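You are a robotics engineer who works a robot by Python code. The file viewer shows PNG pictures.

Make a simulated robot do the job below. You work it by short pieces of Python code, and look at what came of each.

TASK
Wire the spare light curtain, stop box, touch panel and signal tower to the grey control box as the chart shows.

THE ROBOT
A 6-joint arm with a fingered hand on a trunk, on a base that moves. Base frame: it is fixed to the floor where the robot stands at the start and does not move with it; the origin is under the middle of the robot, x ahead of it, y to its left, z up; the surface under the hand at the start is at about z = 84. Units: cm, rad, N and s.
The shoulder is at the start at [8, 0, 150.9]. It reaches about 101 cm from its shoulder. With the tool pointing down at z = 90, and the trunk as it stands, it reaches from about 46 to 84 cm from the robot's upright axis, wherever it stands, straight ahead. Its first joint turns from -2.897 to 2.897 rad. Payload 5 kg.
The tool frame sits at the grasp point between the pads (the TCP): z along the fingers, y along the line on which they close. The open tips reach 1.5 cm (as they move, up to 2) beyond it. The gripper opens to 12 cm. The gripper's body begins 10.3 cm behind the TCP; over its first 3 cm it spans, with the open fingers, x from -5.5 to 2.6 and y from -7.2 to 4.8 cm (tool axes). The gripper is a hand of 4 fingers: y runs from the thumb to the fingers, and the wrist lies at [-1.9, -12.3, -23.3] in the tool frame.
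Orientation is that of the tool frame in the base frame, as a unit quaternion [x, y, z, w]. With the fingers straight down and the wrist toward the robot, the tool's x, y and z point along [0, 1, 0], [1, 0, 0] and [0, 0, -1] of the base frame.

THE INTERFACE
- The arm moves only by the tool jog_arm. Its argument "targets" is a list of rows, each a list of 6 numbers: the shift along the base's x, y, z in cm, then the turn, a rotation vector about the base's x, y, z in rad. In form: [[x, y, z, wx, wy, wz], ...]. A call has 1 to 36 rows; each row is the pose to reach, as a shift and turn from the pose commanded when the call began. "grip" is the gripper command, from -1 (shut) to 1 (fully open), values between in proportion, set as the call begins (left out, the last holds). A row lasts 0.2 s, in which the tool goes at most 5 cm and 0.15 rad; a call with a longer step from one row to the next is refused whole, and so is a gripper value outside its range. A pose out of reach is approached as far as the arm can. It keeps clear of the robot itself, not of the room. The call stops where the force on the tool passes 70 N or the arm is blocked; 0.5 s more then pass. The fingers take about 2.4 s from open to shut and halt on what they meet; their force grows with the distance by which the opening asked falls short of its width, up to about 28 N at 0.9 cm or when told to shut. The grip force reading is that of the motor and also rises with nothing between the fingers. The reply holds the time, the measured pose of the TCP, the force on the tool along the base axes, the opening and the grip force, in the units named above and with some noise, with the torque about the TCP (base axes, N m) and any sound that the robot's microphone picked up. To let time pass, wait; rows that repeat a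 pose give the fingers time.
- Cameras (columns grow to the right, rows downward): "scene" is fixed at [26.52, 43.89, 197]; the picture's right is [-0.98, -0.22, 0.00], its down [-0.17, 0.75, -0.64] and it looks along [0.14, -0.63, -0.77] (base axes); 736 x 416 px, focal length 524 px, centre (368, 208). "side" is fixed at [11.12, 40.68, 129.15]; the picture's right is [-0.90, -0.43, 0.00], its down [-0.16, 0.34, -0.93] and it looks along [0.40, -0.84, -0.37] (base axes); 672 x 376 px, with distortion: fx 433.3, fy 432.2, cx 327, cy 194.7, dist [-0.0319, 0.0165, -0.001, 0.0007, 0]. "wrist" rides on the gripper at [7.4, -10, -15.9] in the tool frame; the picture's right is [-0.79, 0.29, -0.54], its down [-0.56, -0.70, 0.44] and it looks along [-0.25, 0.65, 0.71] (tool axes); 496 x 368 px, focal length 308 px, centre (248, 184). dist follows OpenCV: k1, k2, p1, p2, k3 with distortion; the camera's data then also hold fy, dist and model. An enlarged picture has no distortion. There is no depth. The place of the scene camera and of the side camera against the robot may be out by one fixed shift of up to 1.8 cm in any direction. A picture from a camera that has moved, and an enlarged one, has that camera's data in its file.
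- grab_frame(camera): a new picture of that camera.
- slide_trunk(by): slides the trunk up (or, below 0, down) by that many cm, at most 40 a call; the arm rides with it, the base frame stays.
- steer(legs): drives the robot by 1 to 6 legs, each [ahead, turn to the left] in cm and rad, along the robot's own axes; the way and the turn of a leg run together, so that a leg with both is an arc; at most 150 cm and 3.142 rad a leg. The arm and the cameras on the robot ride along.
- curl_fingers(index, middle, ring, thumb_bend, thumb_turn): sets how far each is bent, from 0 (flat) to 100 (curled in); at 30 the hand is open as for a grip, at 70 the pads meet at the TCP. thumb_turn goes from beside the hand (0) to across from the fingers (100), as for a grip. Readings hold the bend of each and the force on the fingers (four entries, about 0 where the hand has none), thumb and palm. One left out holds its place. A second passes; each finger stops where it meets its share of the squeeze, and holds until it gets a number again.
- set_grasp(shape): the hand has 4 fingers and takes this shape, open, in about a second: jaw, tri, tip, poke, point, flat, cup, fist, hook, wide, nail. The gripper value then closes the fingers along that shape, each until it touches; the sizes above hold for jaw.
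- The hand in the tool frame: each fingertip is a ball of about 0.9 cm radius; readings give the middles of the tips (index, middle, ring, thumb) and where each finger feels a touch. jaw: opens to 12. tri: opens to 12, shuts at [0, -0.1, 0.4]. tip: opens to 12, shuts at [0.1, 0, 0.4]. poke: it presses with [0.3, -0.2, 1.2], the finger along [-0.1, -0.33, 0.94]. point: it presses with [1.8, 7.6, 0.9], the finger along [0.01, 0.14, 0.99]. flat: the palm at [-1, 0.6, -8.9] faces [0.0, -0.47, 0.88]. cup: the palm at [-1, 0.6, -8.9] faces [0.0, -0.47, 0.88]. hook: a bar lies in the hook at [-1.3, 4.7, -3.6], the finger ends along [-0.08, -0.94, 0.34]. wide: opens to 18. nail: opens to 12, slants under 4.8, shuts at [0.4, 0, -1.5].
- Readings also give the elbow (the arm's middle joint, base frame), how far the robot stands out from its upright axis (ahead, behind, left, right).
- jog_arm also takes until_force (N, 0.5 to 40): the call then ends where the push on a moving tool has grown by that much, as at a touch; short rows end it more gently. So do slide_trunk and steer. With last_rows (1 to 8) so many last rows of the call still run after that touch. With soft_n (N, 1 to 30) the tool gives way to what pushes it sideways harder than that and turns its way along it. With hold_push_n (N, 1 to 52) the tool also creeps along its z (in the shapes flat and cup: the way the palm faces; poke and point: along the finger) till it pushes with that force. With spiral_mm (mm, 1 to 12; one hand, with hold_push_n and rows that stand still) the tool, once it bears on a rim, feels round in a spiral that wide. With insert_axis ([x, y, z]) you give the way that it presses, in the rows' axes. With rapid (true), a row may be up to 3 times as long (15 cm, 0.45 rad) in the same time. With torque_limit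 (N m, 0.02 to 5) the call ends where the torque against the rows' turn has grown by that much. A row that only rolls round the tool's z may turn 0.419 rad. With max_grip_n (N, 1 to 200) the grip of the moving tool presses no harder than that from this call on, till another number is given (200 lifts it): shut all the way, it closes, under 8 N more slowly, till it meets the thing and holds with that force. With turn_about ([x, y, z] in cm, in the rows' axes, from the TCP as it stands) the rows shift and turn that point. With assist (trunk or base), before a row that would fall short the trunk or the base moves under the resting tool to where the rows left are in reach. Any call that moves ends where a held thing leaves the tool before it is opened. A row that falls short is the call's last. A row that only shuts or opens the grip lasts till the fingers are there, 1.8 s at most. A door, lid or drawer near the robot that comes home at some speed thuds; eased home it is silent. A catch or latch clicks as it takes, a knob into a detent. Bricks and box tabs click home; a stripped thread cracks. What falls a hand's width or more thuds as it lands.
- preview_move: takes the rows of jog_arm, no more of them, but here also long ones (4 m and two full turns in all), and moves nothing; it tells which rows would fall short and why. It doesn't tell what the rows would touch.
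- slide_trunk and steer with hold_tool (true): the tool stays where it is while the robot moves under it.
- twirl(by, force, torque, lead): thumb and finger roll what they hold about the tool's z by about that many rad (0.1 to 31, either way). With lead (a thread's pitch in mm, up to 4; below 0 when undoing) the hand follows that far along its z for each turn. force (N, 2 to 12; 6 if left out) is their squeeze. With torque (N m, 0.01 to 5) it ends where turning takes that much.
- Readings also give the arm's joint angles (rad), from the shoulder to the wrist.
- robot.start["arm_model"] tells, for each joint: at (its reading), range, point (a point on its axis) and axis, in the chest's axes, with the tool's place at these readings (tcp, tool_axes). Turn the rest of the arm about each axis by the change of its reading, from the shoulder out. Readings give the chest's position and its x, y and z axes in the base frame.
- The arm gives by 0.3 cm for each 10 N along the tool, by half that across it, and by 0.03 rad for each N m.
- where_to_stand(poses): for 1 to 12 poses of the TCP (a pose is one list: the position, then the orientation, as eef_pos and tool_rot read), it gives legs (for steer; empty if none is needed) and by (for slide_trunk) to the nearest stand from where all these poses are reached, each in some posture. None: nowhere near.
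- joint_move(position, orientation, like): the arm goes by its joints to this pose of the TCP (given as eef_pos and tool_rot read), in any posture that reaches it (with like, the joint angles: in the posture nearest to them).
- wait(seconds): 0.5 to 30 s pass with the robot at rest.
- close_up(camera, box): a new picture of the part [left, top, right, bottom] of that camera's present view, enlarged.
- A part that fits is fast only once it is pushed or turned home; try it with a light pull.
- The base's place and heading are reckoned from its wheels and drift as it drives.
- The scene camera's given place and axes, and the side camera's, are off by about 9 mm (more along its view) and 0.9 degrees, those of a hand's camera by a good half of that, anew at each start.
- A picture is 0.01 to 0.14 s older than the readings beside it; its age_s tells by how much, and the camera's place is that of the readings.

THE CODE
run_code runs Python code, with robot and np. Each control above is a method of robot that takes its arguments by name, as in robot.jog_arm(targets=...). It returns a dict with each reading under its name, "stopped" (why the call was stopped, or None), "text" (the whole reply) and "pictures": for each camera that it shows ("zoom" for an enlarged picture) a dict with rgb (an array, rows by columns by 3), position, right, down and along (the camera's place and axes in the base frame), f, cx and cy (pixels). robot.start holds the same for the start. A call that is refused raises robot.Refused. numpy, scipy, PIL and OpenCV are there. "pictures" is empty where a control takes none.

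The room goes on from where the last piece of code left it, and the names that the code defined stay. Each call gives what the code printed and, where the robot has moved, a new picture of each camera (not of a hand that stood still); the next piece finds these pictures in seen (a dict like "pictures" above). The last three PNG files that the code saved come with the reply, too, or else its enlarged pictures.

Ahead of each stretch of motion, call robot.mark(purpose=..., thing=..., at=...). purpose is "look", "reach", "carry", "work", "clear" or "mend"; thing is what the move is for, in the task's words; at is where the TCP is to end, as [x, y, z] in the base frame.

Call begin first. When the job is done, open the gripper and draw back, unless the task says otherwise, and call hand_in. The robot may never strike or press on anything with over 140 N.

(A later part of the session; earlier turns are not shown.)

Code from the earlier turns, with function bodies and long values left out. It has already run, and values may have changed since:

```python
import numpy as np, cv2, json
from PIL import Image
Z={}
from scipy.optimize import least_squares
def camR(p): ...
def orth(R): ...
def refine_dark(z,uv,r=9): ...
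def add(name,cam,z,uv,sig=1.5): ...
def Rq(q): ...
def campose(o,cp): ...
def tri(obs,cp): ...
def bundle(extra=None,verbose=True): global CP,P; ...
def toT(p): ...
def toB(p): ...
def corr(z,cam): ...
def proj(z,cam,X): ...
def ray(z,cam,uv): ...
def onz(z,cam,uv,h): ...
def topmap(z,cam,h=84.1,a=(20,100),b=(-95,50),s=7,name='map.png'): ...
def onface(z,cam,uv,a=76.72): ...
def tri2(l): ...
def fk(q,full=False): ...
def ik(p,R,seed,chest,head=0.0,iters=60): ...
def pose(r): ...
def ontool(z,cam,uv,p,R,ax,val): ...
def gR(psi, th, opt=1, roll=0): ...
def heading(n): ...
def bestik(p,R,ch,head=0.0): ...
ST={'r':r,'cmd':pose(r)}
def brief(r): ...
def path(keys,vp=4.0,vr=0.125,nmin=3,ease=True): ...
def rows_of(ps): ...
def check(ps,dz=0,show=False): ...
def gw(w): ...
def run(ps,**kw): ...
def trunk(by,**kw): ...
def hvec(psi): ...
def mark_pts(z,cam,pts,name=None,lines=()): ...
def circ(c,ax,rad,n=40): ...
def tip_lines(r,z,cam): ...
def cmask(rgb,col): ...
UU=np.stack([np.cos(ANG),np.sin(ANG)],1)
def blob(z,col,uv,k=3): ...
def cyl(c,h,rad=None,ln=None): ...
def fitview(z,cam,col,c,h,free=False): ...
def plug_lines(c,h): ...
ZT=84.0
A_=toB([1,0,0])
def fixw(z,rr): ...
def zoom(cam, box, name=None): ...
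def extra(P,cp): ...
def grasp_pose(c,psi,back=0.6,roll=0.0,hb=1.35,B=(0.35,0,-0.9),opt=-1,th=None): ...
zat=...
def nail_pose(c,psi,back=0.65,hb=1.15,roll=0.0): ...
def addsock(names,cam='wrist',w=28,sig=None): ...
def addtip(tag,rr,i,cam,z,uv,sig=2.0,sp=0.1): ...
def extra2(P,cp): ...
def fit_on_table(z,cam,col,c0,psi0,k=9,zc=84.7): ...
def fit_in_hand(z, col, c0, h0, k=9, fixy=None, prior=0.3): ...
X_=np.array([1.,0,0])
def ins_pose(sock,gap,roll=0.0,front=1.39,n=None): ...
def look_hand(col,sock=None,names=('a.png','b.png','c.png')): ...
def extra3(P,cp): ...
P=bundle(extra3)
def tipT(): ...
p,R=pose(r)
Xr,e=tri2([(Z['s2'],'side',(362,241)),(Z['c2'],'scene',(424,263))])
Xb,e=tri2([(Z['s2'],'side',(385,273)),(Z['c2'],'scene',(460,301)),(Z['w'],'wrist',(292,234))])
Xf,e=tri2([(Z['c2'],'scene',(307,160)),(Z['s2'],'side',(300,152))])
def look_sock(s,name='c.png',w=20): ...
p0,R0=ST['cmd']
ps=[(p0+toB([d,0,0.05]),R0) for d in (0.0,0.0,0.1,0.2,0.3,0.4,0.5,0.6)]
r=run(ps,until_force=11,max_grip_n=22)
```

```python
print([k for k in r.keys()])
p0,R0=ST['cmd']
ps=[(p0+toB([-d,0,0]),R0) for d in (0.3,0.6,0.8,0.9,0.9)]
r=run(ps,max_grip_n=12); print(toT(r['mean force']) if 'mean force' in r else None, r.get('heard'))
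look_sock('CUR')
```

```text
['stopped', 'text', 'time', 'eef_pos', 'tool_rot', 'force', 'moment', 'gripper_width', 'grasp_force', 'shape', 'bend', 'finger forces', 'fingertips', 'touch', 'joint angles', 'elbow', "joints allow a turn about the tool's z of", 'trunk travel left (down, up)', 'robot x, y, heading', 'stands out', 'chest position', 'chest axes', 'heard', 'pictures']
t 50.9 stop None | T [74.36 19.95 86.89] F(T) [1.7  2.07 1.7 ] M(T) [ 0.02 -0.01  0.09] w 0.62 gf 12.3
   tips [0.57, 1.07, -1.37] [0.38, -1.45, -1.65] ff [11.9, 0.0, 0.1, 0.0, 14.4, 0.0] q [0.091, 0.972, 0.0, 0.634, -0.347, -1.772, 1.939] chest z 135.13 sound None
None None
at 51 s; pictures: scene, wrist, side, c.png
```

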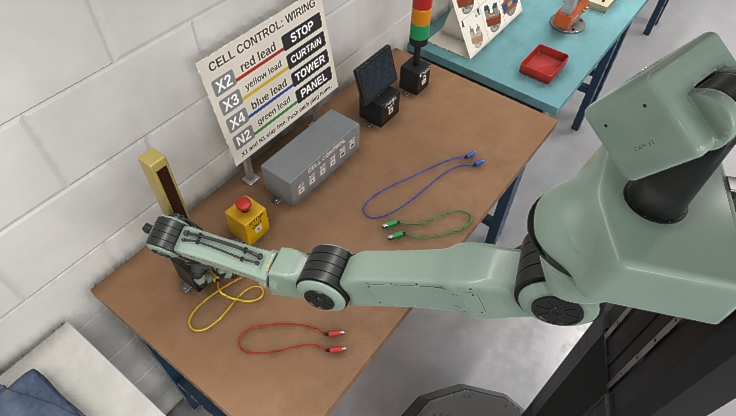

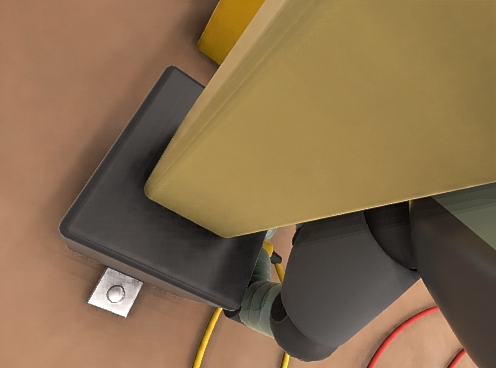

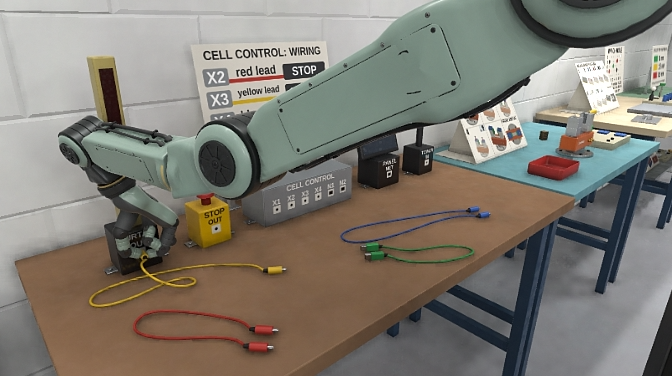

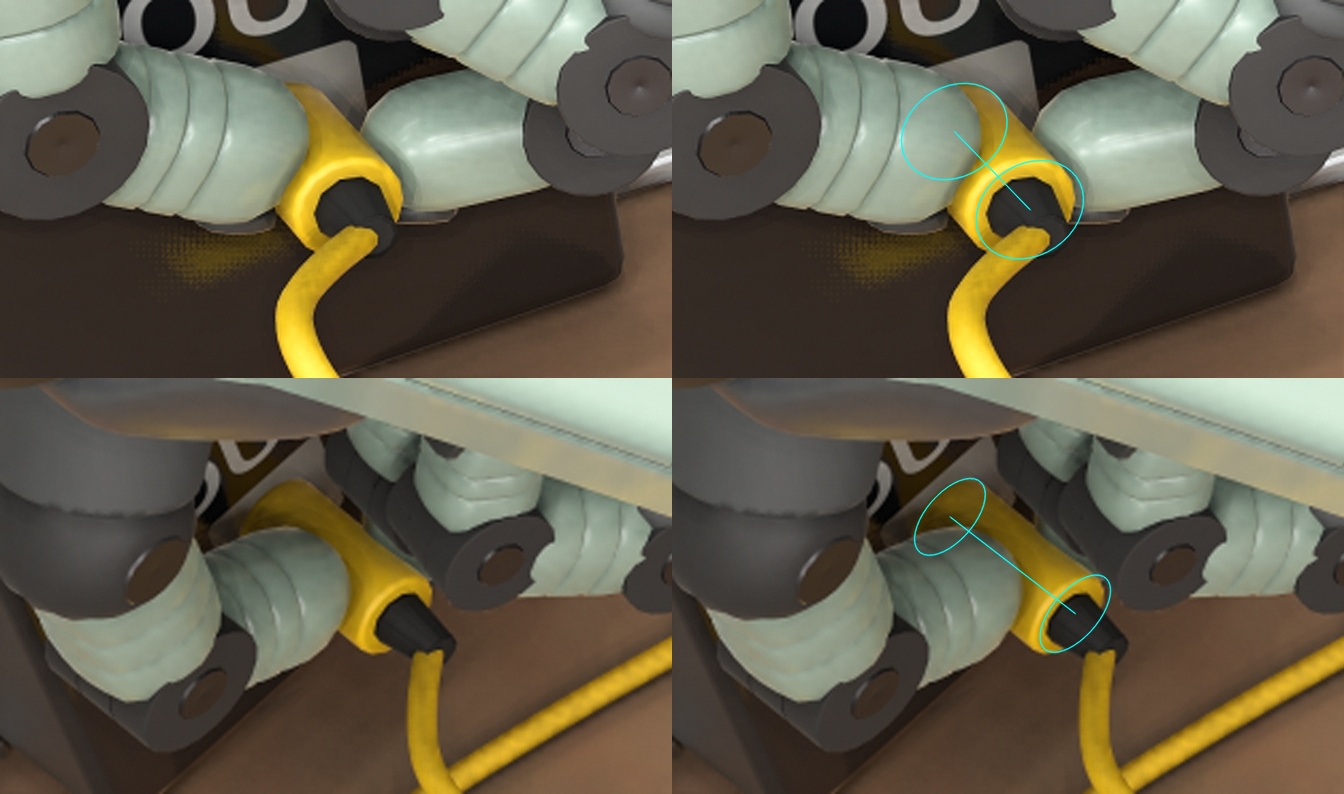

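```python
def locate(col,c0,psi0,cams=('side','scene'),k=13,w=22,name='a.png',zc=84.7):
    zs=[(zat(cam,c0,w),cam) for cam in cams]; sups=[blob(z,col,proj(z,cam,c0)[0],k=k)[0] for z,cam in zs]
    def f(x): return np.concatenate([(proj(z,cam,cyl(np.array([x[0],x[1],zc]),hvec(x[2]*20)))@UU.T).max(0)-s for (z,cam),s in zip(zs,sups)])
    s=least_squares(f,[c0[0],c0[1],psi0/20],loss='soft_l1'); c=np.array([s.x[0],s.x[1],zc]); psi=s.x[2]*20
    Image.fromarray(np.vstack([mark_pts(z,cam,[],None,plug_lines(c,hvec(psi)))[:,:672] for z,cam in zs])).save(name)
    print('plug',toT(c),round(psi,1),'res',round(float(np.median(np.abs(s.fun))),2)); return c,psi
cA,psA=locate('y',P['yA2c'],-130,k=35)
HB=0.93
def window(c,psi,dzs=range(4,-12,-2)):
    for dz in dzs:
        out=[]
        for up in (0,2):
            pg,Rg=nail_pose(c,psi,back=0.75,hb=HB+up); q,e=ik(pg,Rg,[0.5,0.6,0,0.9,0.2,-1.8,-2.4],np.array([*ST['r']['chest position'][:2],150.96+dz]),ST['r']['robot x, y, heading'][2],iters=200)
            out.append('%.1f (j4 %.2f j6 %.2f j7 %.2f)'%(e,q[3],q[5],q[6]))
        print(dz,out)
window(cA,psA)
```

```text
Traceback (most recent call last):
  File "code48", line 8, in <module>
    cA,psA=locate('y',P['yA2c'],-130,k=35)
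           ~~~~~~^^^^^^^^^^^^^^^^^^^^^^^^^
  File "code48", line 3, in locate
    zs=[(zat(cam,c0,w),cam) for cam in cams]; sups=[blob(z,col,proj(z,cam,c0)[0],k=k)[0] for z,cam in zs]
                                                    ~~~~^^^^^^^^^^^^^^^^^^^^^^^^^^^^^
  File "code17", line 14, in blob
    ys,xs=np.nonzero(m); i=np.argmin((xs-uv[0])**2+(ys-uv[1])**2); l=lab[ys[i],xs[i]]
                           ~~~~~~~~~^^^^^^^^^^^^^^^^^^^^^^^^^^^^^
ValueError: attempt to get argmin of an empty sequence
at 51 s; pictures: 136_zoom.png, 137_zoom.png
```

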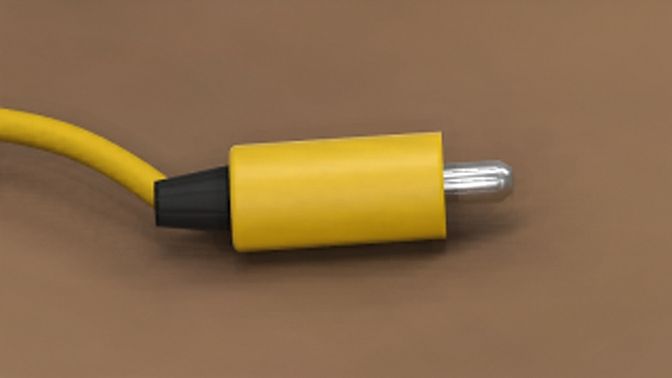

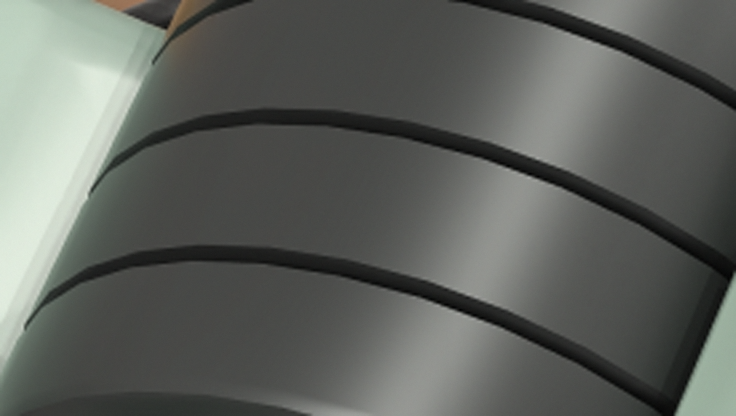

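```python
cA,psA=locate('y',P['yA2c'],-130,cams=('side',),k=35)
HB=0.93
def window(c,psi,dzs=range(4,-12,-2)):
    for dz in dzs:
        out=[]
        for up in (0,2):
            pg,Rg=nail_pose(c,psi,back=0.75,hb=HB+up); q,e=ik(pg,Rg,[0.5,0.6,0,0.9,0.2,-1.8,-2.4],np.array([*ST['r']['chest position'][:2],150.96+dz]),ST['r']['robot x, y, heading'][2],iters=200)
            out.append('%.1f (j4 %.2f j6 %.2f j7 %.2f)'%(e,q[3],q[5],q[6]))
        print(dz,out)
window(cA,psA)
```

```text
plug [57.74 -0.02 84.7 ] -123.3 res 5.84
4 ['3.9 (j4 0.33 j6 -1.67 j7 -2.73)', '2.8 (j4 0.33 j6 -1.69 j7 -2.73)']
2 ['2.8 (j4 0.33 j6 -1.69 j7 -2.73)', '1.7 (j4 0.33 j6 -1.72 j7 -2.72)']
0 ['1.7 (j4 0.33 j6 -1.72 j7 -2.72)', '0.5 (j4 0.30 j6 -1.72 j7 -2.72)']
-2 ['0.5 (j4 0.30 j6 -1.72 j7 -2.72)', '0.0 (j4 0.46 j6 -1.83 j7 -2.69)']
-4 ['0.0 (j4 0.46 j6 -1.83 j7 -2.69)', '0.0 (j4 0.63 j6 -1.94 j7 -2.65)']
-6 ['0.0 (j4 0.63 j6 -1.94 j7 -2.65)', '0.8 (j4 0.74 j6 -2.01 j7 -2.63)']
-8 ['0.8 (j4 0.74 j6 -2.01 j7 -2.63)', '3.7 (j4 0.84 j6 -2.01 j7 -2.60)']
-10 ['3.7 (j4 0.84 j6 -2.01 j7 -2.60)', '6.4 (j4 0.92 j6 -2.01 j7 -2.57)']
at 51 s; pictures: a.png
```

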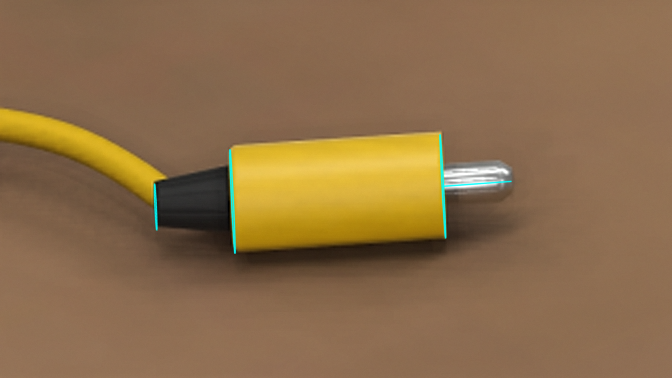

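```python
def release(w=2.5,out=(-4.5,0,4.5),thing='lead'):
    p0,R0=ST['cmd']; o=np.array(out,float)
    robot.mark(purpose='clear',thing=thing,at=(p0+toB(o)).tolist())
    ps=[(p0,R0),(p0+toB([-0.1,0,0.05]),R0)]+[(p0+toB(o*f+[0,0,z]),R0) for f,z in ((0.1,0.3),(0.35,0.5),(0.7,0.3),(1,0))]
    return run(ps,grip=gw(w),max_grip_n=5)
def spin_to(pg,psi,up=1.9,start=0.0,mid=None):
    p0,R0=ST['cmd']; tot=(psi-start)%360; pe=pg+[0,0,up]
    keys=[]
    for f,g,zf in ((0.25,0.3,0.2),(0.5,0.75,0.48),(0.75,0.97,0.78)):
        pp=p0+(pe-p0)*g; pp[2]=p0[2]+(pe[2]-p0[2])*zf; keys.append((pp,gR(start+tot*f,0,1)))
    keys.append((pe,gR(psi,0,1)))
    return path(keys,vr=0.137)
r=release(thing='yellow lead'); print(r.get('heard'))
pg,Rg=nail_pose(cA,-124,back=0.75,hb=HB)
robot.mark(purpose='reach',thing='yellow lead',at=pg.tolist())
r=trunk(11.3)
ps=spin_to(pg,-124,up=1.7)
if check(ps)<0.3:
    r=run(ps)
    Z['w']=zoom('wrist',[170,170,350,330]); im=mark_pts(Z['w'],'wrist',[],'a.png',plug_lines(cA,hvec(psA))+tip_lines(r,Z['w'],'wrist'))
else: check(ps,show=True)
look_sock('CUR')
```

```text
t 53.4 stop None | T [70.72 20.02 90.47] F(T) [ 0.49 -0.11 -0.8 ] M(T) [-0.01 -0.02  0.07] w 2.61 gf 0.0
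   tips [0.36, 2.22, -1.43] [0.25, -2.3, -1.66] ff [0.1, 0.0, 0.1, 0.0, 0.0, 0.0] q [0.072, 0.833, 0.0, 1.018, -0.374, -2.011, 1.868] chest z 135.12 sound None
None
t 55.4 stop None | T [ 70.69  19.96 101.77] F(T) [-0.72  0.88 -0.6 ] M(T) [-0.    0.03  0.  ] w 2.61 gf 0.0
   tips [0.36, 2.22, -1.43] [0.25, -2.3, -1.66] ff [0.1, 0.0, 0.0, 0.0, 0.0, 0.0] q [0.073, 0.836, 0.0, 1.021, -0.374, -2.016, 1.866] chest z 146.09 sound None
rows 33 ik worst 0.04 q end [ 0.54  0.73  0.    0.66  0.3  -1.96 -2.64] min [ 0.05  0.19  0.    0.66 -0.53 -2.01 -2.64] max [ 0.68  0.82  0.    1.84  0.66 -1.39  1.82]
t 62.2 stop None | T [58.31  0.86 85.21] F(T) [-0.39 -0.61 -0.4 ] M(T) [ 0.01 -0.02  0.02] w 2.58 gf 0.0
   tips [0.36, 2.22, -1.43] [0.25, -2.3, -1.66] ff [0.0, 0.1, 0.0, 0.0, 0.1, 0.1] q [0.543, 0.738, 0.0, 0.634, 0.304, -1.953, -2.651] chest z 146.48 sound None
at 62 s; pictures: scene, wrist, side, a.png, c.png
```

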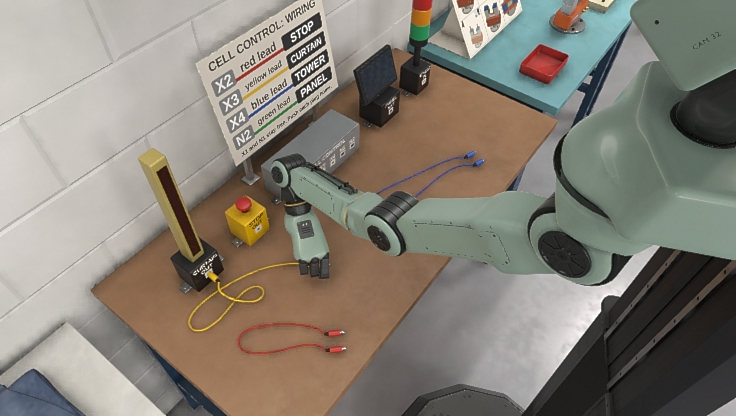

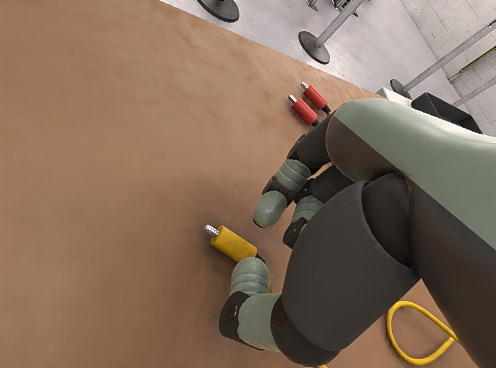

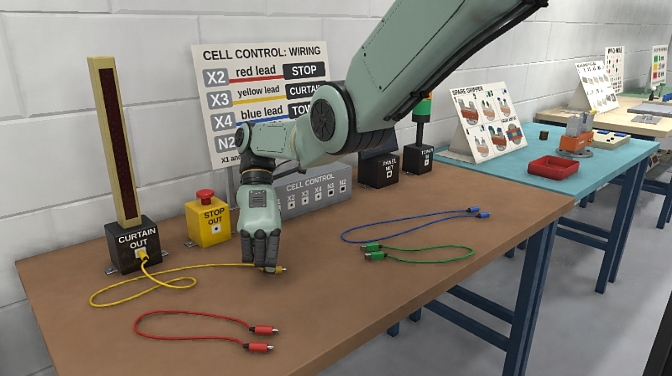

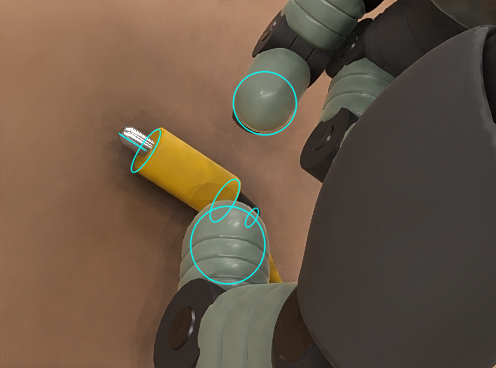

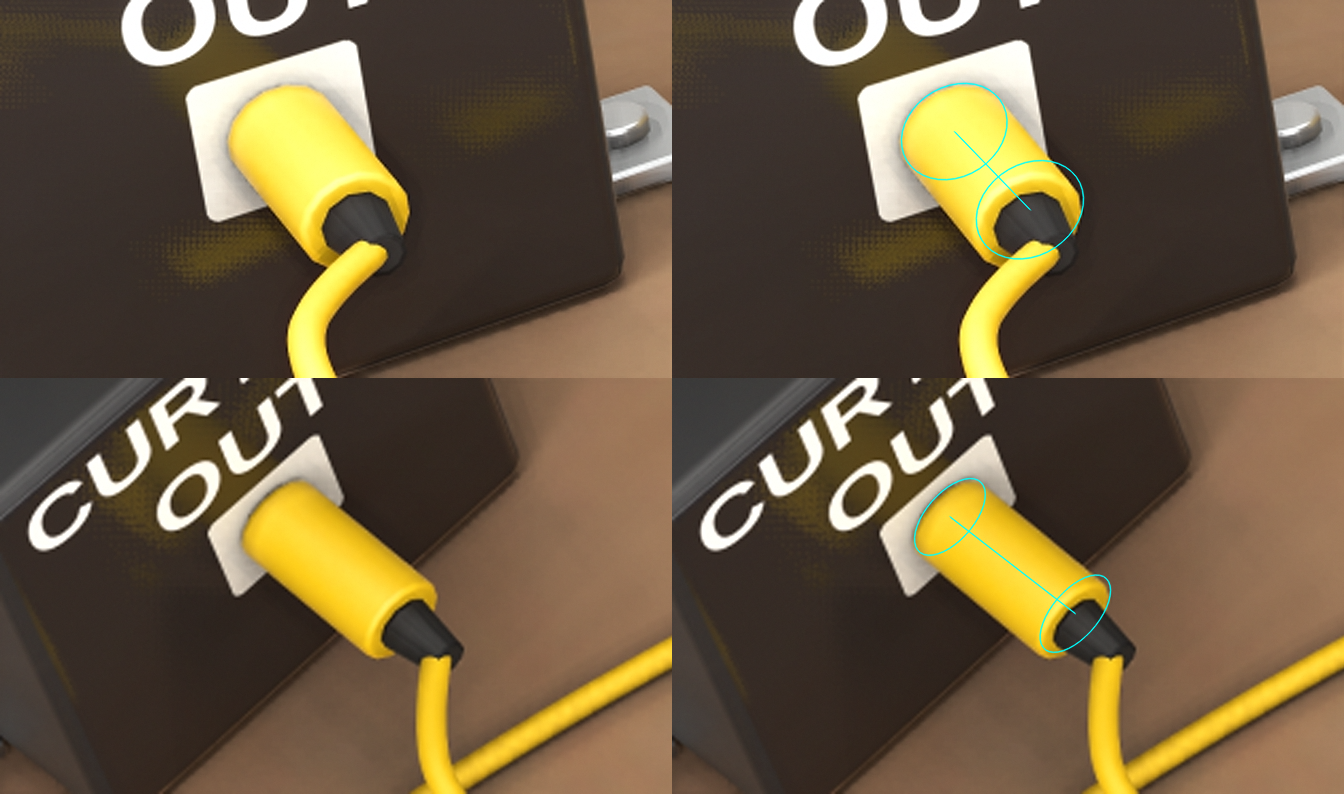

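```python
BN=np.array([0.36,-0.1,-1.58])
def pick(col,c,psi,thing,back=0.75,roll=-2.0,refine=True,lat=0.0):
    if refine:
        z=zoom('wrist',[170,170,350,330]); c2,ps2,e=fit_on_table(z,'wrist',col,c,psi); print('refit',toT(c2),round(ps2,1),round(e,2),'was',toT(c),psi)
        if e<3 and np.linalg.norm(c2-c)<0.6: c=c2; psi=0.5*(psi+ps2)
    pg,Rg=nail_pose(c,psi,back=back,hb=HB,roll=roll); pg=pg+Rg[:,1]*lat
    robot.mark(purpose='reach',thing=thing,at=pg.tolist())
    r=run([(pg+[0,0,d],Rg) for d in (1.1,0.6,0.3,0.12,0.0,-0.12,-0.24,-0.36)],until_force=3.0); print(r.get('touch'))
    p,R=pose(r); print('ball heights',[round((p+R@np.array(r['fingertips'][i]))[2]-ZT,2) for i in (0,3)])
    return c,psi
def shut(col,n=5):
    p0,R0=ST['cmd']
    r=run([(p0,R0)]*3,grip=-1,max_grip_n=n,hold_push_n=3); print(r.get('touch'))
    p,R=pose(r); Z['w']=zoom('wrist',[170,180,320,300])
    c,h,e=fit_in_hand(Z['w'],col,np.array([1.1,-0.2,-1.35]),X_); print('in hand',c,h,e)
    mark_pts(Z['w'],'wrist',[],'a.png',plug_lines(p+R@c,R@h)); return c,h
cA,psA=pick('y',cA,-124,'yellow lead')
if ST['r']['stopped'] and pose(ST['r'])[0][2]<83.6:
    c,h=shut('y')
```

```text
refit [57.64  0.07 84.7 ] -119.0 3.48 was [57.74 -0.02 84.7 ] -124
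t 64.3 stop stopped in row 8: the force on the tool changed by as much as was asked; the commanded pose now lies on the row's line, as far along as the tool got | T [58.29  0.95 83.41] F(T) [ 0.13 -0.05  1.6 ] M(T) [-0.06 -0.02 -0.01] w 2.57 gf 0.2
   tips [0.47, 2.17, -1.52] [0.36, -2.3, -1.72] ff [0.1, 0.0, 0.0, 0.0, 1.1, 0.0] q [0.545, 0.867, 0.0, 0.305, 0.291, -1.785, -2.705] chest z 146.48 sound None
[None, None, None, [0.29, -2.35, -0.72]]
ball heights [np.float64(1.0), np.float64(1.05)]
t 65.8 stop None | T [58.23  1.02 83.24] F(T) [ 0.42 -0.69  0.7 ] M(T) [-0.    0.01 -0.02] w 0.95 gf 5.1
   tips [0.51, 1.28, -1.57] [0.25, -1.76, -1.64] ff [4.1, 0.0, 0.1, 0.0, 3.9, 0.0] q [0.545, 0.867, 0.0, 0.3, 0.291, -1.782, -2.705] chest z 146.48 sound None
[[0.64, 0.55, -1.38], None, None, [0.35, -0.97, -1.4]]
in hand [ 1.14 -0.24 -1.48] [ 0.99 -0.11 -0.12] 0.41511636735307533
at 66 s; pictures: scene, wrist, side, a.png
```

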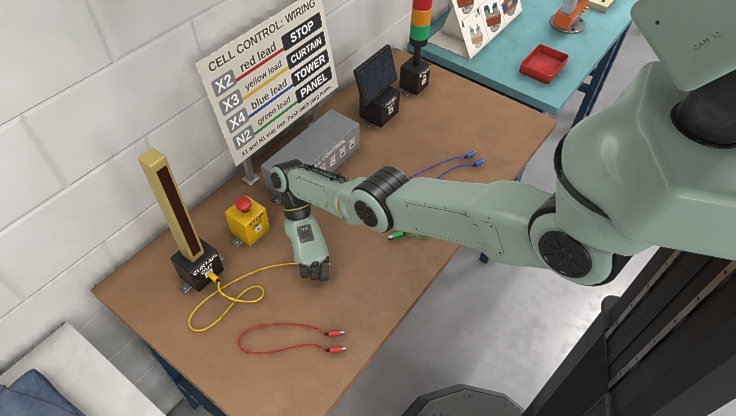

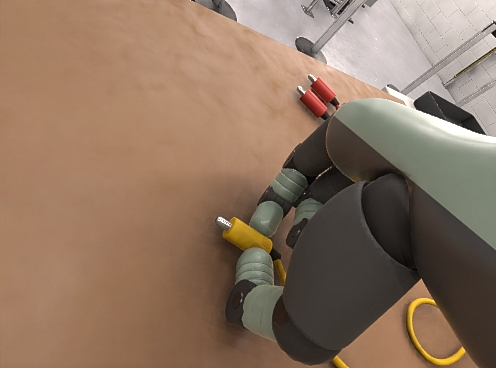

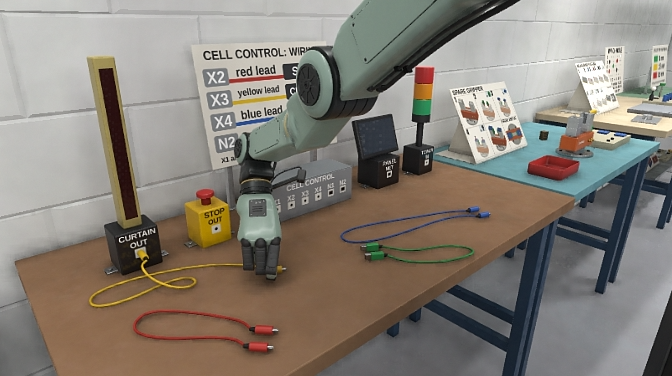

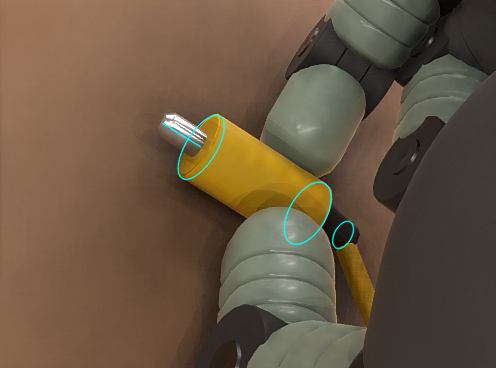

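```python
HP={'c':np.array([1.12,-0.25,-1.42]),'h':np.array([1.0,-0.08,-0.03])}; HP['h']/=np.linalg.norm(HP['h'])
def carry_long(sock,psi,drop,roll,thing,hi=(-9.5,1.0),endh=14,gap=3.0,mids=None,show=False):
    # lift, turn clockwise the long way, ride down on the trunk, line up before the socket
    p0,R0=ST['cmd']; pi,Ri=ins_pose(P[sock],gap,roll); tot=(psi-endh)%360
    ph=toB(toT(P[sock])+[hi[0],hi[1],0]); ph[2]=pi[2]+drop+1.5
    keys=[(p0+[0,0,1.2],R0)]
    for f,g,zf,ro in ((0.25,0.03,0.3,0),(0.5,0.2,0.58,0),(0.76,0.6,0.86,0.4)):
        pp=p0+(ph-p0)*g; pp[2]=p0[2]+(ph[2]-p0[2])*zf; keys.append((pp,gR(psi-tot*f,0,1,roll*ro)))
    keys.append((ph,gR(endh,2,1,roll)))
    ps=path(keys,vr=0.14); w=check(ps,show=show)
    sv=ST['cmd']; rr=ST['r']
    q,e=ik(*ins_pose(P[sock],-0.8,roll),[0.3,0.6,0,0.9,-0.6,-1.4,1.7],np.array(rr['chest position'])-[0,0,drop],rr['robot x, y, heading'][2],iters=200); print('home q',q,round(e,2))
    if w>0.3 or len(ps)>36 or e>0.1: print('NOT RUN'); return
    robot.mark(purpose='carry',thing=thing,at=pi.tolist())
    r=run(ps)
    if r['stopped']: return
    r=trunk(-drop)
    if r['stopped']: return
    ps=path([(pi,Ri)],vp=2.0); check(ps); r=run(ps); print(r.get('touch')); return r
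ROLL=5
r=carry_long('X3',-124,11,ROLL,'yellow lead')
look_hand('y',P['X3'])
```

```text
rows 31 ik worst 0.0 q end [ 0.7   0.54  0.    1.44 -0.46 -1.64  0.95] min [ 0.54  0.21  0.    0.47 -0.46 -1.96 -2.66] max [ 0.76  0.8   0.    1.8   0.66 -1.42  0.95]
home q [ 0.65  0.94  0.    0.64 -0.56 -1.53  1.42] 0.01
t 72.6 stop None | T [ 67.16 -22.    99.15] F(T) [0.14 0.17 0.3 ] M(T) [-0.01 -0.03 -0.04] w 0.74 gf 5.0
   tips [0.51, 1.28, -1.57] [0.25, -1.61, -1.61] ff [3.5, 0.0, 0.0, 0.0, 3.7, 0.0] q [0.702, 0.541, 0.0, 1.433, -0.466, -1.635, 0.941] chest z 146.48 sound None
t 74.5 stop None | T [ 67.13 -22.07  88.16] F(T) [ 1.05  0.36 -0.6 ] M(T) [-0.01 -0.05  0.  ] w 0.74 gf 5.1
   tips [0.51, 1.28, -1.57] [0.25, -1.61, -1.61] ff [3.6, 0.0, 0.0, 0.0, 3.7, 0.0] q [0.702, 0.541, 0.0, 1.431, -0.466, -1.632, 0.939] chest z 135.65 sound None
rows 5 ik worst 0.0 q end [ 0.66  0.78  0.    0.95 -0.56 -1.65  1.32] min [ 0.66  0.56  0.    0.95 -0.56 -1.65  0.98] max [ 0.7   0.78  0.    1.39 -0.48 -1.64  1.32]
t 75.8 stop None | T [ 71.25 -23.04  86.68] F(T) [ 0.27 -0.86  0.5 ] M(T) [-0.01 -0.02 -0.01] w 0.74 gf 5.2
   tips [0.51, 1.28, -1.57] [0.25, -1.61, -1.61] ff [3.4, 0.0, 0.0, 0.0, 3.6, 0.0] q [0.665, 0.785, 0.0, 0.942, -0.559, -1.648, 1.325] chest z 135.64 sound None
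[[0.54, 0.47, -1.29], None, None, [0.32, -0.79, -1.42]]
at 76 s; pictures: scene, wrist, side, a.png, b.png, c.png
```

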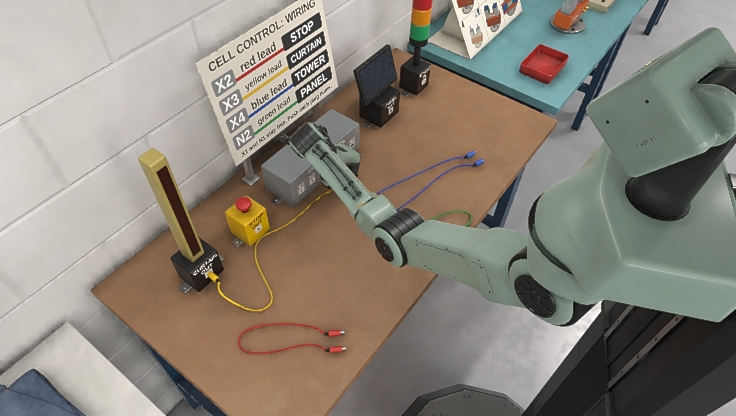

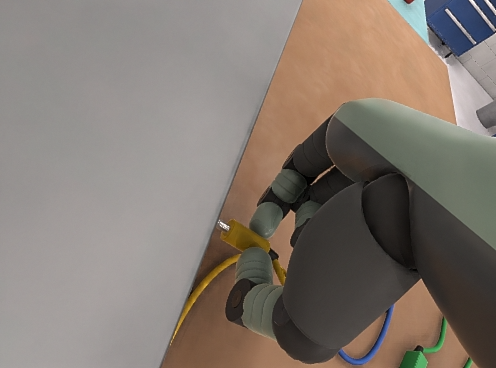

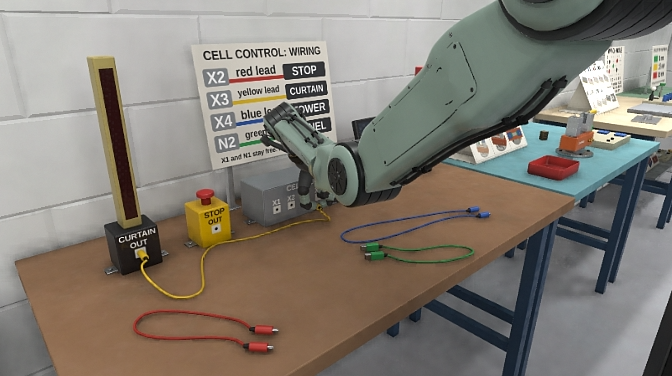

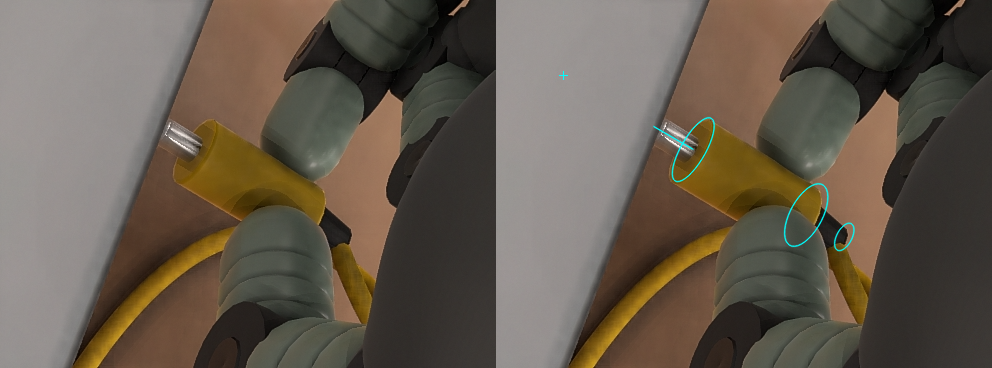

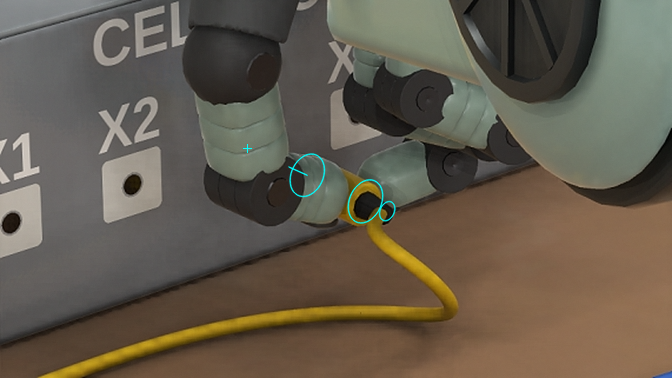

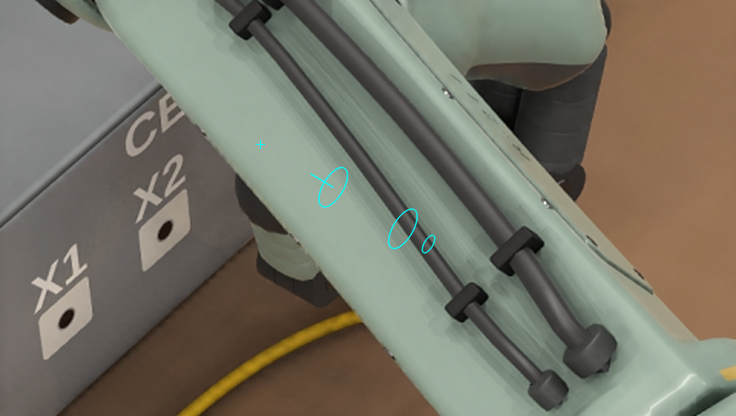

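```python
def fit_hand2(col,picks,z=None,k=9):
    # plug pose in the tool frame: hand-camera outline + picked points (zoom,cam,axial place,uv) + pinch geometry
    z=z or Z['w']; p,R=pose(ST['r']); ft=np.array(ST['r']['fingertips']); mid=(ft[0]+ft[3])/2
    sup,pts=blob(z,col,proj(z,'wrist',p+R@HP['c'])[0],k=k)
    def g(x): h=np.array([1,x[3],x[4]]); return x[:3],h/np.linalg.norm(h)
    def f(x):
        c,h=g(x); e=(proj(z,'wrist',cyl(p+R@c,R@h))@UU.T).max(0)-sup
        out=[np.sign(e)*np.sqrt(np.log1p(e**2))*0.5]
        for zz,cam,s,uv,sg in picks: out.append((proj(zz,cam,p+R@(c+s*h))[0]-uv)/sg)
        at=c+h*(mid[0]-c[0])/h[0]
        out.append([(at[1]-mid[1])/0.07,(at[2]-mid[2]-0.25)/0.15,(x[3]+0.07)/0.04,(x[4]+0.01)/0.04])
        return np.concatenate(out)
    s=least_squares(f,np.r_[HP['c'],HP['h'][1:]]); c,h=g(s.x); print('in hand',c,h,'cost',round(s.cost,1)); return {'c':c,'h':h}
HP=fit_hand2('y',[(Z['s'],'side',-1.39,(364,203),2.0),(Z['w'],'wrist',1.39,(194,153),1.5)])
def feed(sock,roll,thing,gaps=(2.6,2.1,1.6,1.25,1.05,0.9,0.75,0.62,0.5),n=None):
    robot.mark(purpose='work',thing=thing,at=ins_pose(P[sock],0,roll,n=n)[0].tolist())
    r=run([ins_pose(P[sock],g,roll,n=n) for g in gaps],until_force=3.5); print('tip-socket',tipT()-toT(P[sock]),r.get('heard')); return r
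r=feed('X3',ROLL,'yellow lead'); look_sock('X3')
```

```text
in hand [ 1.12 -0.27 -1.33] [ 1.   -0.07 -0.02] cost 13.3
t 77.9 stop None | T [ 73.54 -23.16  86.77] F(T) [-2.28 -0.03  0.4 ] M(T) [ 0.   -0.03 -0.03] w 0.81 gf 5.3
   tips [0.51, 1.28, -1.57] [0.33, -1.53, -1.73] ff [3.0, 0.0, 0.0, 0.0, 3.2, 0.0] q [0.658, 0.866, 0.0, 0.789, -0.553, -1.578, 1.37] chest z 135.64 sound None
tip-socket [ 0.36 -0.15 -0.  ] None
at 78 s; pictures: scene, wrist, side, c.png
```

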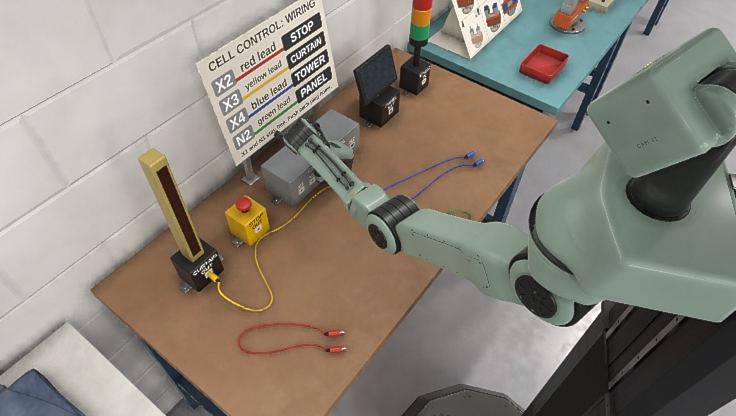

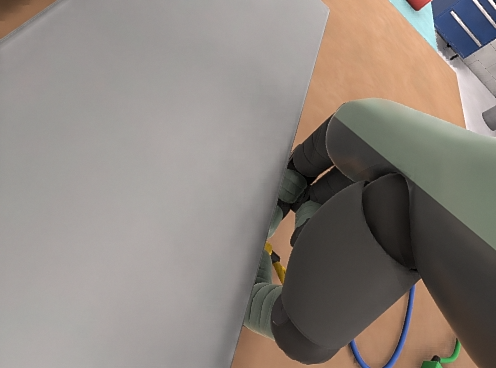

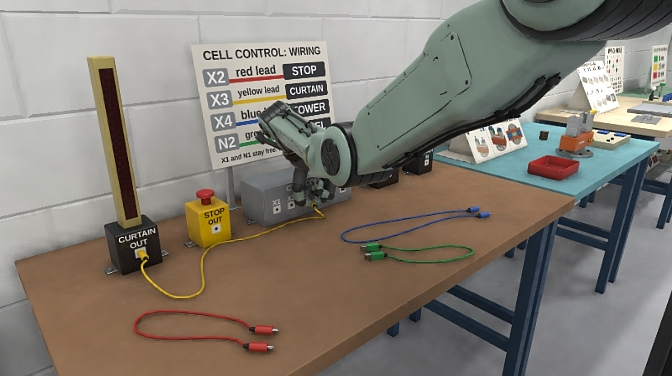

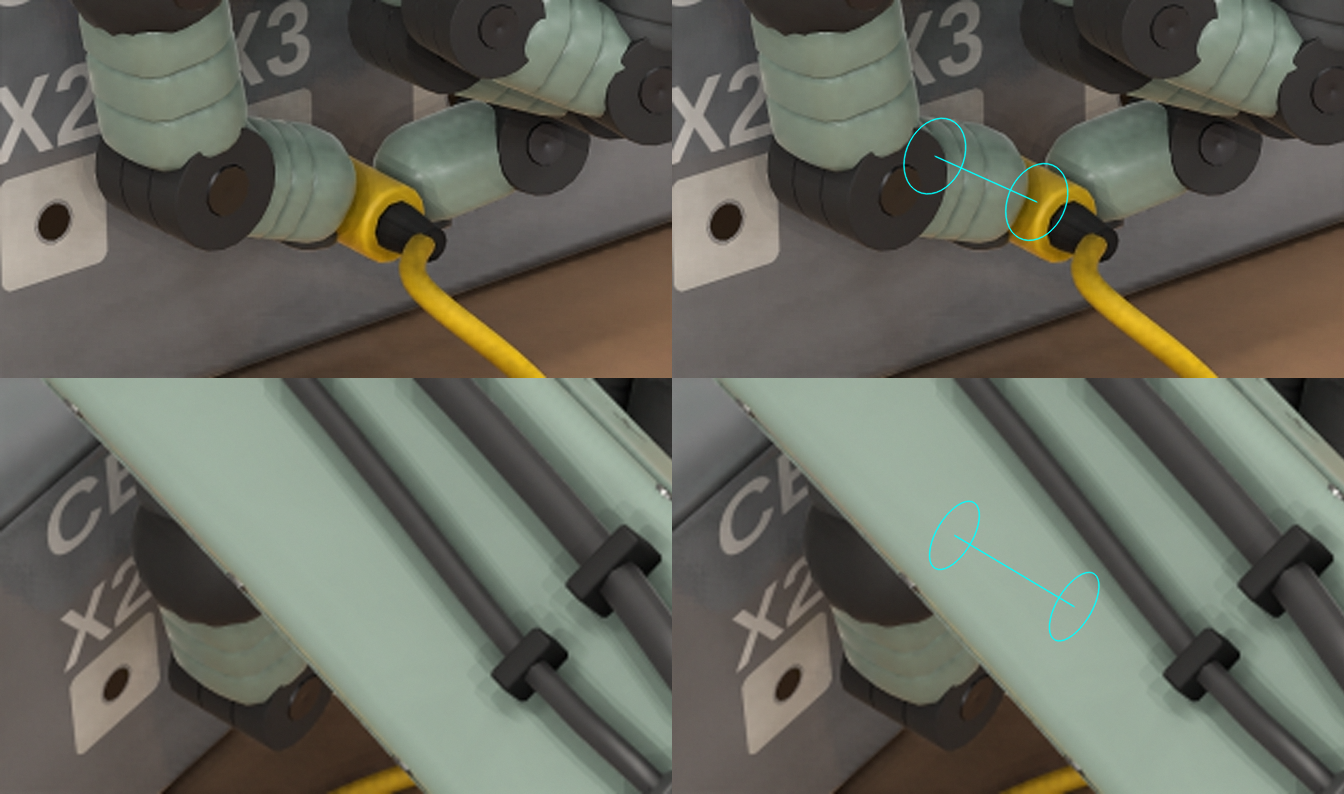

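```python
def press(db=0.0,dz=0.12,depth=1.25,f=15,n=22):
    p0,R0=ST['cmd']
    ds=np.r_[0.03,0.08,np.arange(0.2,depth+0.01,0.15)]
    r=run([(p0+toB([d,db*min(1,(i+1)/3),dz*min(1,(i+1)/3)]),R0) for i,d in enumerate(ds)],until_force=f,max_grip_n=n)
    print('heard',r.get('heard'),r.get('touch')); return r
r=press(db=0.08,dz=0.2,depth=1.1); print('tip-socket',tipT()-toT(P['X3'])); look_sock('X3')
```

```text
t 80.1 stop None | T [ 74.49 -22.92  86.99] F(T) [-9.99 -3.14  0.1 ] M(T) [ 0.03 -0.11 -0.1 ] w 0.41 gf 21.5
   tips [0.76, 1.12, -1.4] [0.19, -1.33, -1.67] ff [20.0, 0.1, 0.0, 0.0, 19.1, 0.1] q [0.654, 0.911, 0.0, 0.703, -0.553, -1.548, 1.398] chest z 135.52 sound None
heard snap [[0.6, 0.49, -1.02], None, None, [0.38, -0.62, -1.17]]
tip-socket [1.31 0.09 0.22]
at 80 s; pictures: scene, wrist, side, c.png
```

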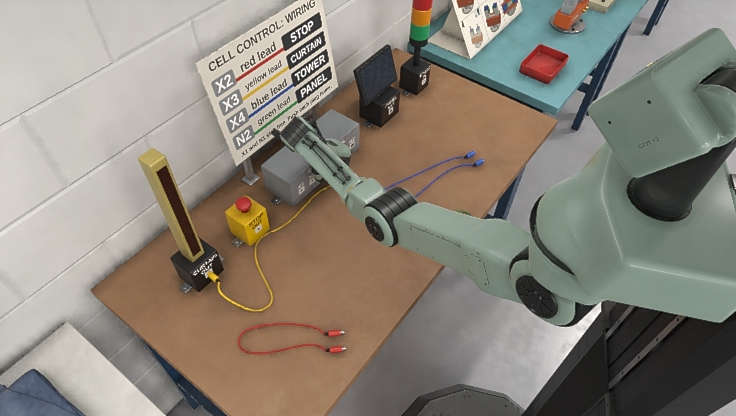

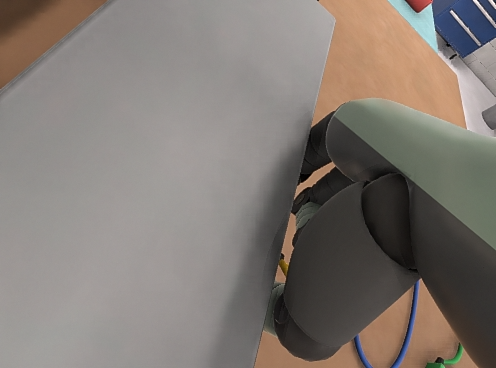

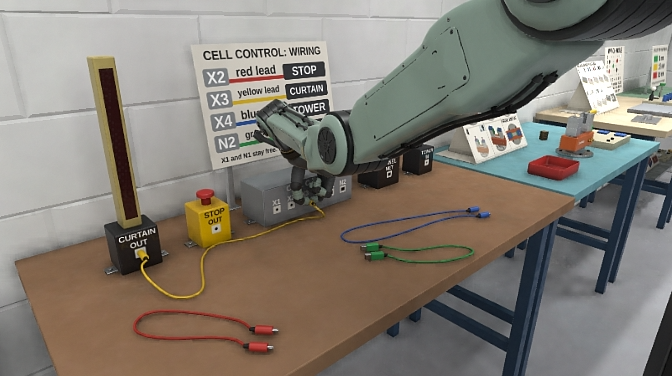

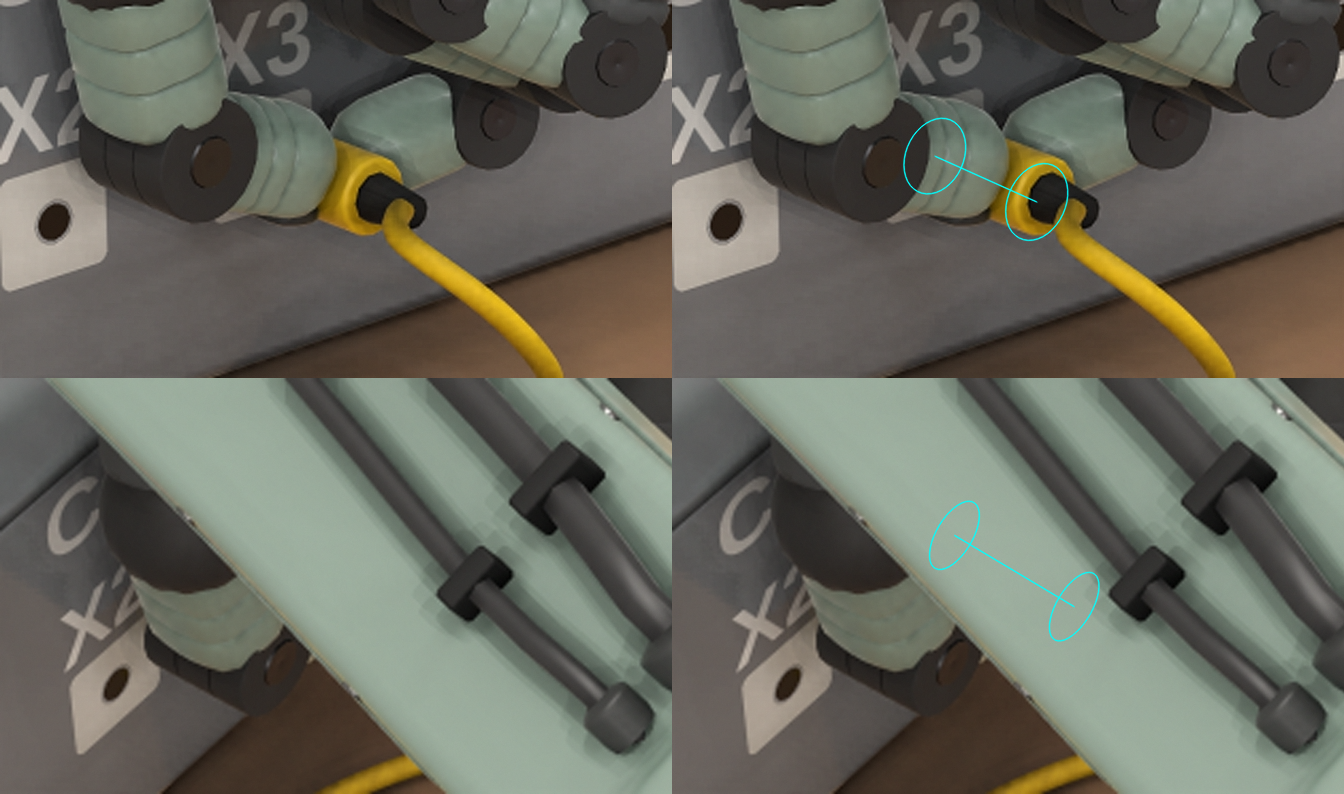

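```python
def pull(f=3.5,k=24.0):
    p0,R0=ST['cmd']; F=-toT(ST['r']['force'])[0]; d=(F+f)/k
    r=run([(p0+toB([-x*d,0,0]),R0) for x in (0.4,0.8,1,1)],max_grip_n=12)
    print('mean',toT(r['mean force']) if 'mean force' in r else None,r.get('heard')); return r
r=pull(f=4.5); look_sock('X3')
cRA,psRA=locate('r',P['rAc'],-135,k=35,name='a.png'); cRB,psRB=locate('r',P['rBc'],-135,k=35,name='b.png')
window(cRA,psRA,range(5,-5,-2)); window(cRB,psRB,range(5,-5,-2))
```

```text
t 81.0 stop None | T [ 74.42 -22.91  86.99] F(T) [ 3.09 -1.03  0.4 ] M(T) [0.04 0.04 0.  ] w 0.56 gf 12.5
   tips [0.48, 0.98, -1.38] [0.43, -1.5, -1.71] ff [14.3, 0.0, 0.1, 0.0, 13.7, 0.0] q [0.654, 0.894, 0.0, 0.742, -0.552, -1.56, 1.384] chest z 135.67 sound None
mean None None
plug [43.47 12.02 84.7 ] -136.0 res 1.62
plug [40.63 14.91 84.7 ] -135.9 res 1.51
5 ['0.0 (j4 1.09 j6 -1.79 j7 -2.29)', '0.0 (j4 1.18 j6 -1.85 j7 -2.26)']
3 ['0.0 (j4 1.18 j6 -1.85 j7 -2.26)', '0.0 (j4 1.26 j6 -1.91 j7 -2.23)']
1 ['0.0 (j4 1.26 j6 -1.91 j7 -2.23)', '0.0 (j4 1.33 j6 -1.97 j7 -2.20)']
-1 ['0.0 (j4 1.33 j6 -1.97 j7 -2.20)', '0.4 (j4 1.39 j6 -2.01 j7 -2.16)']
-3 ['0.4 (j4 1.39 j6 -2.01 j7 -2.16)', '2.5 (j4 1.46 j6 -2.01 j7 -2.13)']
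5 ['0.0 (j4 1.20 j6 -1.79 j7 -2.22)', '0.0 (j4 1.28 j6 -1.84 j7 -2.19)']
3 ['0.0 (j4 1.28 j6 -1.84 j7 -2.19)', '0.0 (j4 1.35 j6 -1.90 j7 -2.15)']
1 ['0.0 (j4 1.35 j6 -1.90 j7 -2.15)', '0.0 (j4 1.42 j6 -1.95 j7 -2.12)']
-1 ['0.0 (j4 1.42 j6 -1.95 j7 -2.12)', '0.0 (j4 1.48 j6 -2.00 j7 -2.09)']
-3 ['0.0 (j4 1.48 j6 -2.00 j7 -2.09)', '1.8 (j4 1.54 j6 -2.01 j7 -2.05)']
at 81 s; pictures: scene, wrist, side, c.png, a.png, b.png
```

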